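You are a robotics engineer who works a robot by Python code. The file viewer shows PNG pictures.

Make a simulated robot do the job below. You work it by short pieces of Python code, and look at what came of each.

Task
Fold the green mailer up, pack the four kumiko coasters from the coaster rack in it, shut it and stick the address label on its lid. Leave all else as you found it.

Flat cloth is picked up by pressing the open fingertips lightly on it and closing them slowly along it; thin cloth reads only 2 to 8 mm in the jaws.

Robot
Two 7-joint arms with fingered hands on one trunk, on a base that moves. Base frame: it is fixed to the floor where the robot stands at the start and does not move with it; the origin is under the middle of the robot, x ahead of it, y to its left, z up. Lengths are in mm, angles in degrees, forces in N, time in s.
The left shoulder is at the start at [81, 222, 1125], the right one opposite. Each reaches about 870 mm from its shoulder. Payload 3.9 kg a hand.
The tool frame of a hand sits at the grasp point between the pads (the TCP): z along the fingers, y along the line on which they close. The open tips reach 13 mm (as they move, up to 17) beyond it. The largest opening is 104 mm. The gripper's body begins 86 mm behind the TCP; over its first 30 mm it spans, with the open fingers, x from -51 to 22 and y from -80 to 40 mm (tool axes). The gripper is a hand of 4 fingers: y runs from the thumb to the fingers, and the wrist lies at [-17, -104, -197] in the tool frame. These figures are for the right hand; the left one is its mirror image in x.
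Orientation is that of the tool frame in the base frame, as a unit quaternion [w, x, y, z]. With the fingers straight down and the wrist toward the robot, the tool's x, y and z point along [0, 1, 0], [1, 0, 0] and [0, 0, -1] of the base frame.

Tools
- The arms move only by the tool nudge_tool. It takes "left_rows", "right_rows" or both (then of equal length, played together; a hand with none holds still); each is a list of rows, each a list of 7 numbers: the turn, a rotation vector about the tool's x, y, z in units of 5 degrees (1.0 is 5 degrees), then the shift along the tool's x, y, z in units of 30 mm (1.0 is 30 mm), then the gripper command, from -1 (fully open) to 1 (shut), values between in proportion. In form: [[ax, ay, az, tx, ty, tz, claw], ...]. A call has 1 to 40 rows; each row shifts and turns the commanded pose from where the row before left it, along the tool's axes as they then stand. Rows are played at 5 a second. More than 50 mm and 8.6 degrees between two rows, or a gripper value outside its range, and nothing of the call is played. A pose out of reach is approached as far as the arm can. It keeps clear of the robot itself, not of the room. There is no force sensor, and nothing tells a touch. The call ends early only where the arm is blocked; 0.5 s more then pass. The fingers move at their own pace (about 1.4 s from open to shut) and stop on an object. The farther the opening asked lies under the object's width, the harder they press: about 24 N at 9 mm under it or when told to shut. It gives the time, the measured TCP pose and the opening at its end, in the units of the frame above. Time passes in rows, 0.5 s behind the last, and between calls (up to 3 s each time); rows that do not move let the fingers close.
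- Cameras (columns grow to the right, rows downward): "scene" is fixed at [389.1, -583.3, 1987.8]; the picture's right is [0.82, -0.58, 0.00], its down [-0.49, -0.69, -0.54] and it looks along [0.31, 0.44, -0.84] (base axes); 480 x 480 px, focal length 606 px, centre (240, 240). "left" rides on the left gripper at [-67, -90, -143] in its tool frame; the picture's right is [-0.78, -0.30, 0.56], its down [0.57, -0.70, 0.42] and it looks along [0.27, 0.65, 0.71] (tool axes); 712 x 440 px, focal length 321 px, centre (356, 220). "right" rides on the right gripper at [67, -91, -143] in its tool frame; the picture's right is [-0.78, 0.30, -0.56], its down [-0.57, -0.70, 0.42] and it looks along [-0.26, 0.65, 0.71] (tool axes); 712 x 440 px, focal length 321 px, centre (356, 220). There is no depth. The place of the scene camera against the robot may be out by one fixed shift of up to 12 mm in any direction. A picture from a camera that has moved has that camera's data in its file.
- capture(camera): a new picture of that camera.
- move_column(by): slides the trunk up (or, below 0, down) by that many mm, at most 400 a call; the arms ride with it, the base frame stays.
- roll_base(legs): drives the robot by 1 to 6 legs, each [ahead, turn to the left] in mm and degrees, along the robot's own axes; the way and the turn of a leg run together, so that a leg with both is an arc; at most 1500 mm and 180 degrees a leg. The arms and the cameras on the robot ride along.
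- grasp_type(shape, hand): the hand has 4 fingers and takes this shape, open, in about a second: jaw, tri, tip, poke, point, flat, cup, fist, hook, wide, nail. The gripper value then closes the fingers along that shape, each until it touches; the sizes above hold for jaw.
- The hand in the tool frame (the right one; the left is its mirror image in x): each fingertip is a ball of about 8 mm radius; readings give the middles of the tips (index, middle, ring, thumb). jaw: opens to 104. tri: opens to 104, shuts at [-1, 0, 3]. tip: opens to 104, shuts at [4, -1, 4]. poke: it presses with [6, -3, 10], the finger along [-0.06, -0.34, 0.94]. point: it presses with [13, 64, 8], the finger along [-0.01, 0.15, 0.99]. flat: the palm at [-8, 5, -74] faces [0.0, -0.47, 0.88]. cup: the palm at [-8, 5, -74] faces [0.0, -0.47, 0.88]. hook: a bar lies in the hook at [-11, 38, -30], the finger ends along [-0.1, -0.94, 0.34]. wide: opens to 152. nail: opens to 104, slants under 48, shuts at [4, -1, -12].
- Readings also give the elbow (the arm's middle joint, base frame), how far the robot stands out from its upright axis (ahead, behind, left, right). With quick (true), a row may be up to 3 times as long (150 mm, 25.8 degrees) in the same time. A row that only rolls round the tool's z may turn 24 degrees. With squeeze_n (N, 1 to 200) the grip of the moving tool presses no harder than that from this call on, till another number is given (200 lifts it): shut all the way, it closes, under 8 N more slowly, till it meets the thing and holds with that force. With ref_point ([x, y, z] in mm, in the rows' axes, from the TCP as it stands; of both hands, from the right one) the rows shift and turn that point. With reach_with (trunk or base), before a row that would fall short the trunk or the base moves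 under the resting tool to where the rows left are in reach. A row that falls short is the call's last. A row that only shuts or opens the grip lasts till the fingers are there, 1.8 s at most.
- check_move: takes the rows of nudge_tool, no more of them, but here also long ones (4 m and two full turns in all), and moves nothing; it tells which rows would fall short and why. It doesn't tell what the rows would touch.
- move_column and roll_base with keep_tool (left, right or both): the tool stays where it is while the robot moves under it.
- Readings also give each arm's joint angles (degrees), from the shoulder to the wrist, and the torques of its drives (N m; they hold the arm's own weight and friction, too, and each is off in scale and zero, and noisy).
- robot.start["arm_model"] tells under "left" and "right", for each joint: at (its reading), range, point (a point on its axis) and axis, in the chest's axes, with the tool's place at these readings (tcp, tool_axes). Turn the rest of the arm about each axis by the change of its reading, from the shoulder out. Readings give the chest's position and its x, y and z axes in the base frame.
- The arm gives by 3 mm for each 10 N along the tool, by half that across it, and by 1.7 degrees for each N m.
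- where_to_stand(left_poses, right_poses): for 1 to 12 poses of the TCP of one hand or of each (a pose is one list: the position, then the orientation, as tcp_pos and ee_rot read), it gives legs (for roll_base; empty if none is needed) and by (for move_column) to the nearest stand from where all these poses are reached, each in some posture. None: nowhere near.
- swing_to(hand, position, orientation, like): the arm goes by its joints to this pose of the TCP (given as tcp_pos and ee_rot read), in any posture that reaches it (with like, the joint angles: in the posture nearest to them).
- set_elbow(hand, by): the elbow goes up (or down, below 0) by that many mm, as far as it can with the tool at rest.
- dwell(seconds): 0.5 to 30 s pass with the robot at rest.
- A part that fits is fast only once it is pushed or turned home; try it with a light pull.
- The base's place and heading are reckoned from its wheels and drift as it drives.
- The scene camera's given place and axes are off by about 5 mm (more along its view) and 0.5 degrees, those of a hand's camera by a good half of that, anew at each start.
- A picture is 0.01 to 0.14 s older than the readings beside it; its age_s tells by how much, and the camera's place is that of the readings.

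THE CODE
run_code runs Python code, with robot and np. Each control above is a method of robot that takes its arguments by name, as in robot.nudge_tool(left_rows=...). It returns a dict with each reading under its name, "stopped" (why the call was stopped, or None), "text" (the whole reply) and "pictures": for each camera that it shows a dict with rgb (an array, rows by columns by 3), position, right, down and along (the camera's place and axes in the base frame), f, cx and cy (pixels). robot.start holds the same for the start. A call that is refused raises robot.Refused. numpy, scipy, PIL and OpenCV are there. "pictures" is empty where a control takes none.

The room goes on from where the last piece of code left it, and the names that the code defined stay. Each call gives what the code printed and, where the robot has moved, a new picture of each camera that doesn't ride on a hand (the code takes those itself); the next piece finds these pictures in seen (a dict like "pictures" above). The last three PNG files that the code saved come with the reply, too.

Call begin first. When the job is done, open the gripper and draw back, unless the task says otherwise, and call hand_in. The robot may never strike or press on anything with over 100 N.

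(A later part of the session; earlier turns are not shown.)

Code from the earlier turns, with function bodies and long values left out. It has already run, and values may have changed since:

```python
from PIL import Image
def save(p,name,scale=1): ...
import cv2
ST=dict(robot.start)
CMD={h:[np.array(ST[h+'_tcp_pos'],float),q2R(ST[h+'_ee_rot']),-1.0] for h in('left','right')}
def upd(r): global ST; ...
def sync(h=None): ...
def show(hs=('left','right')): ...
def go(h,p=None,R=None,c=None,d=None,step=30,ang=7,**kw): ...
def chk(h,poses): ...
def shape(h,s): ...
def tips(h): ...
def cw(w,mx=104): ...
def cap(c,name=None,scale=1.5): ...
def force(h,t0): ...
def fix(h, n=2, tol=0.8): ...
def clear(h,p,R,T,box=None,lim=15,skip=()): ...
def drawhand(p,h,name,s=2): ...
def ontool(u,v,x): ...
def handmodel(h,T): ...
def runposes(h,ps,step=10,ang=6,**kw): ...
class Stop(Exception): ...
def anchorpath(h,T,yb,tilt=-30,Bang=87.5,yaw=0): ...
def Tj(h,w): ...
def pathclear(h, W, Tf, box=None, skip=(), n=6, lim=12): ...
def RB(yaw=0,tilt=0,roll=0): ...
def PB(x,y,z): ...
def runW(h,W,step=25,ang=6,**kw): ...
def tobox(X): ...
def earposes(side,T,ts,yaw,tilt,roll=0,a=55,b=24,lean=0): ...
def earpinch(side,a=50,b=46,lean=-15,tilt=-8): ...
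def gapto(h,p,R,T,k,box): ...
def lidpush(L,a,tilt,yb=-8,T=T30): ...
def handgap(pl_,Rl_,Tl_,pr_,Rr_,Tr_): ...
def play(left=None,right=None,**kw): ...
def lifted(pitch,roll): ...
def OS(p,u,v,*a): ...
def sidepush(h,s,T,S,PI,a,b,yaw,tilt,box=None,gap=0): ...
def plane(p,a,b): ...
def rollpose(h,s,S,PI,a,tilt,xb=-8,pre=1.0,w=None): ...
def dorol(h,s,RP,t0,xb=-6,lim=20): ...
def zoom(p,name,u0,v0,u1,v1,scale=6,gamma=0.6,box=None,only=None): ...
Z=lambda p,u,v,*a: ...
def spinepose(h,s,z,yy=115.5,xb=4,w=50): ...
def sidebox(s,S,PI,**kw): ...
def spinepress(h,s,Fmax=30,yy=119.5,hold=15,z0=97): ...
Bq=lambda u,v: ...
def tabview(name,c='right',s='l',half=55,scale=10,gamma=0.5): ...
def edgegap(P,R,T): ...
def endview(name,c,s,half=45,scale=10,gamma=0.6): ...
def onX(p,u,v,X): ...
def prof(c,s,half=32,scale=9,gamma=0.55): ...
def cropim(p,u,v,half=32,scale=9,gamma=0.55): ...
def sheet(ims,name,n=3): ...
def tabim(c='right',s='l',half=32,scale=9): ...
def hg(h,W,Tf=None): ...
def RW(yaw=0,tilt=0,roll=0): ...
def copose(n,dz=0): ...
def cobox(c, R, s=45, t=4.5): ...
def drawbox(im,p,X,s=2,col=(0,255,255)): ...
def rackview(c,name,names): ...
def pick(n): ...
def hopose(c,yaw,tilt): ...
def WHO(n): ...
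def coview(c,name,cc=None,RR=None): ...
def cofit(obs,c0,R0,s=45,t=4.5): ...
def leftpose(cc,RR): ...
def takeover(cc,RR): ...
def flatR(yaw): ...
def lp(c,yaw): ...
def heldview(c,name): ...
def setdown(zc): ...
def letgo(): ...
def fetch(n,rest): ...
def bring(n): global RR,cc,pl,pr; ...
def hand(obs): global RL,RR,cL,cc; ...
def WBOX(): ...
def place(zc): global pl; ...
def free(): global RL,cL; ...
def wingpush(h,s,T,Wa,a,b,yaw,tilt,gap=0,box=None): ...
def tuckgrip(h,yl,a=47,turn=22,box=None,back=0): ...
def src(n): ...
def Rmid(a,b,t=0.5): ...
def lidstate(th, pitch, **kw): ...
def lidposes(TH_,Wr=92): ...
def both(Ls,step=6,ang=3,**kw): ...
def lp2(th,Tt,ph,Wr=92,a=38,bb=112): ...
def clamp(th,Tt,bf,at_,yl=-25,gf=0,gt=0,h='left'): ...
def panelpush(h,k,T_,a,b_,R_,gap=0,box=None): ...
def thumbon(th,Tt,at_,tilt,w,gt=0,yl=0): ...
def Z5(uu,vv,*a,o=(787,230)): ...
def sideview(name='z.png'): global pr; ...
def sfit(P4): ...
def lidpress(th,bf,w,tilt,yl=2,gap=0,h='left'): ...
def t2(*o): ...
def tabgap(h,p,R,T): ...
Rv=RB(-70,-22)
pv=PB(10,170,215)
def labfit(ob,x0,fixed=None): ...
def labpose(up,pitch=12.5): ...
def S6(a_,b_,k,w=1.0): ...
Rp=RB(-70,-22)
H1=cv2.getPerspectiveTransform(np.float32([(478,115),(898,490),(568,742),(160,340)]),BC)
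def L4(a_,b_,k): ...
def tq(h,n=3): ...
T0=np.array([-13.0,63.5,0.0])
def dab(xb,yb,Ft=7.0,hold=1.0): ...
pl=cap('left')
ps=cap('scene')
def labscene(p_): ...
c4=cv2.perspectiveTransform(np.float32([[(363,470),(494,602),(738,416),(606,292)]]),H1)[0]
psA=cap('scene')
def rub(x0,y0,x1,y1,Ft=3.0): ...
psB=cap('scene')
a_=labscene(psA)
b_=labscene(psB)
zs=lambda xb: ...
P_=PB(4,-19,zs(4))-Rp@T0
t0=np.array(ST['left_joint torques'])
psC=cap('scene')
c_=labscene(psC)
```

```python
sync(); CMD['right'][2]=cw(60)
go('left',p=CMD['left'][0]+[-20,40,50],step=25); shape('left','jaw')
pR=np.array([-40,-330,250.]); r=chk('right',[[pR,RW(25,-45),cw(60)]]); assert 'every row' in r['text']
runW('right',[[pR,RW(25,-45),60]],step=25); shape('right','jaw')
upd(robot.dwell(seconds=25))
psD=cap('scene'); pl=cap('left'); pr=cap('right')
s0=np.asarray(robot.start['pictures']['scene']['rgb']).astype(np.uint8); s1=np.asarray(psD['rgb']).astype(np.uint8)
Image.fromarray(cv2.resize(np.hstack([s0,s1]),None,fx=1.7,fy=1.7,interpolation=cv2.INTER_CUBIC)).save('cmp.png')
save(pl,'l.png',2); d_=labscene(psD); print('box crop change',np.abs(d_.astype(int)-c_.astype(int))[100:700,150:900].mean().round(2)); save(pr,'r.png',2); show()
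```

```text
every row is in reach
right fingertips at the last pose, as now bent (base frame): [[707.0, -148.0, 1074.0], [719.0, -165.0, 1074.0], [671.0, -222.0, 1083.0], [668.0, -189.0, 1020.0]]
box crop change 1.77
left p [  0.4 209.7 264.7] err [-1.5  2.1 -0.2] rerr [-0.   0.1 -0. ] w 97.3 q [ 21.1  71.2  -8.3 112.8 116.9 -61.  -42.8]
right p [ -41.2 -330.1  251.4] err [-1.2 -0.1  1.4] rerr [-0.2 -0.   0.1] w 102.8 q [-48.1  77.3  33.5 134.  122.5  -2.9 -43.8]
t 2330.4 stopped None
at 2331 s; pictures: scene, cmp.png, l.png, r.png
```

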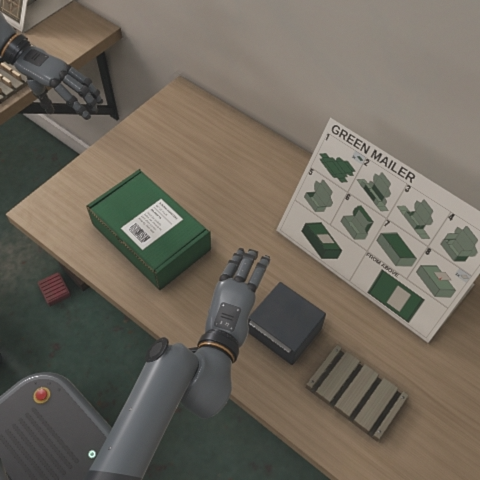

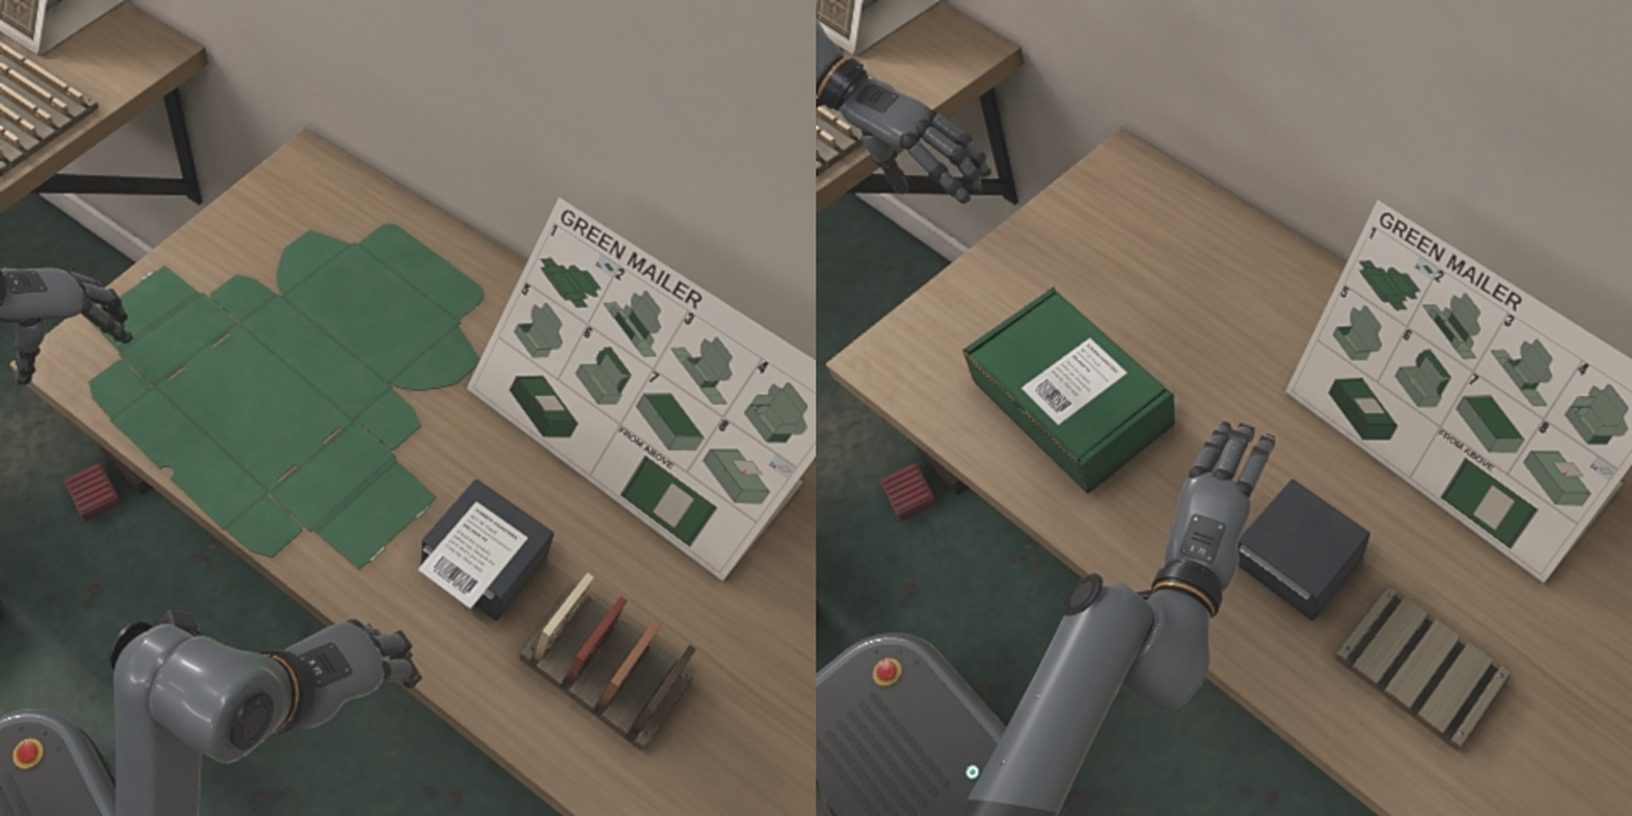

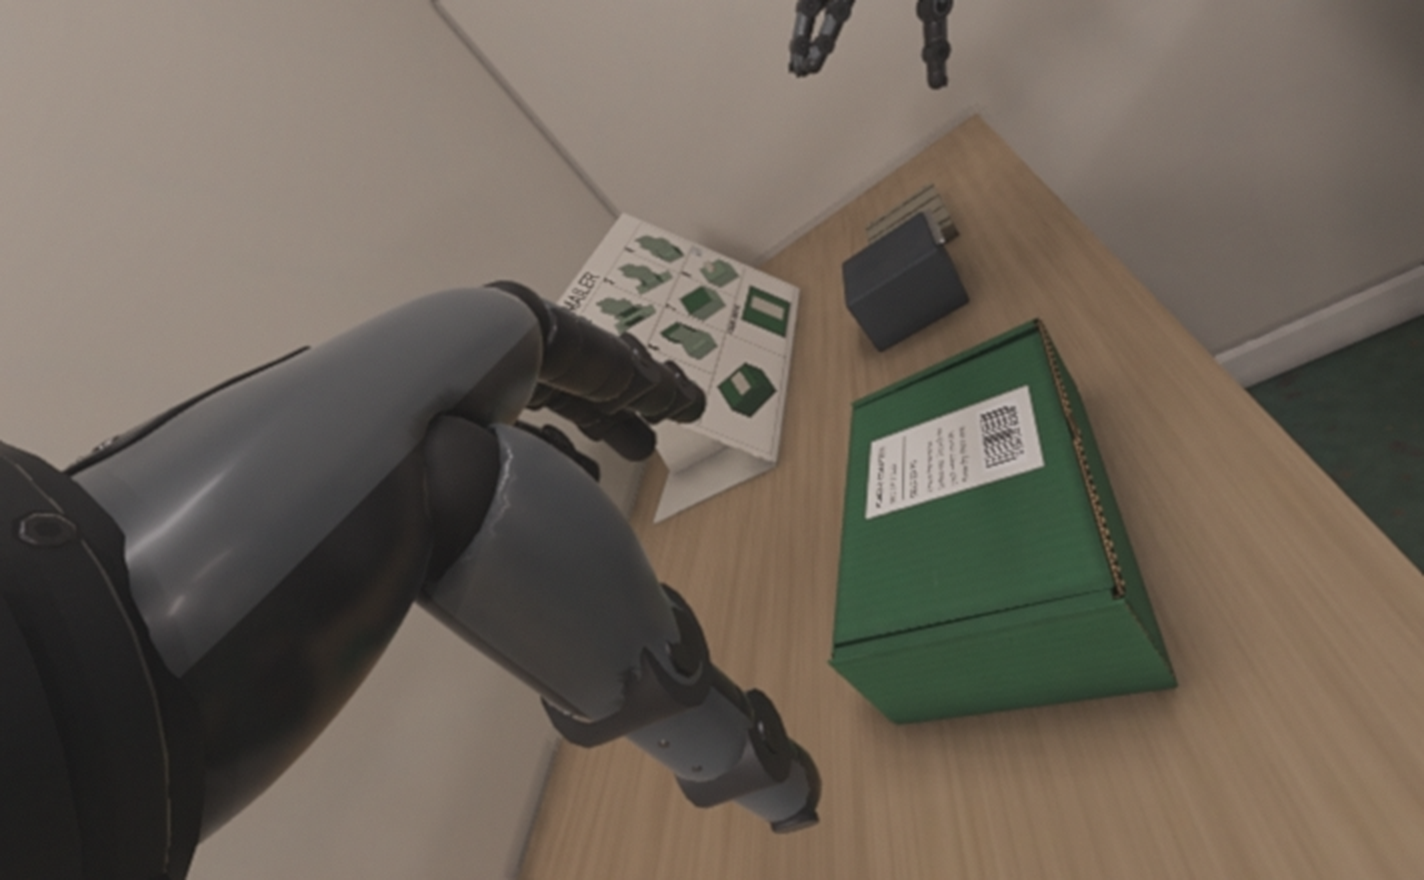

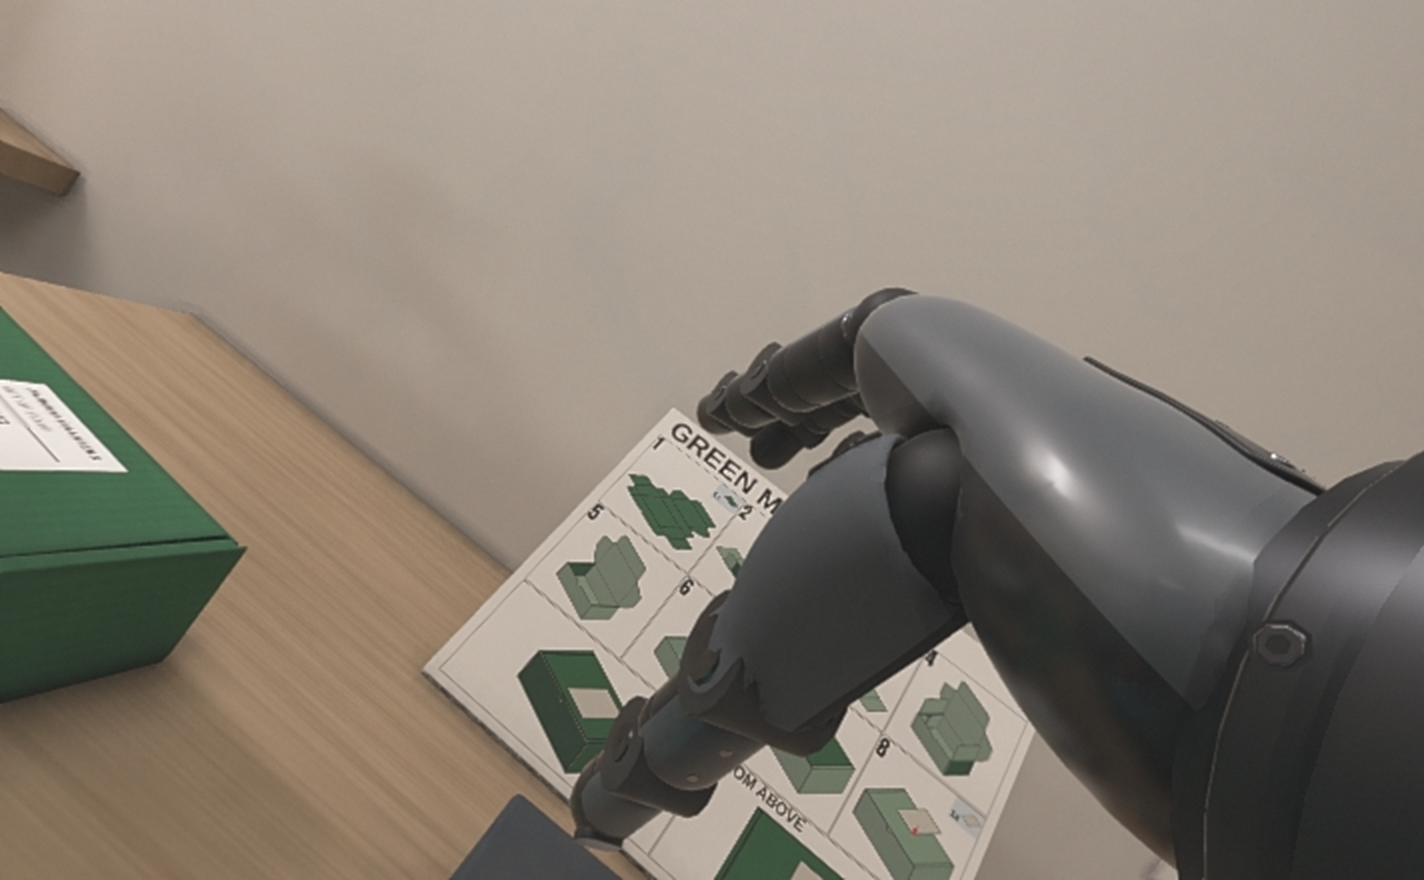

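Request:
hand_in()

```text
Handed in.
```

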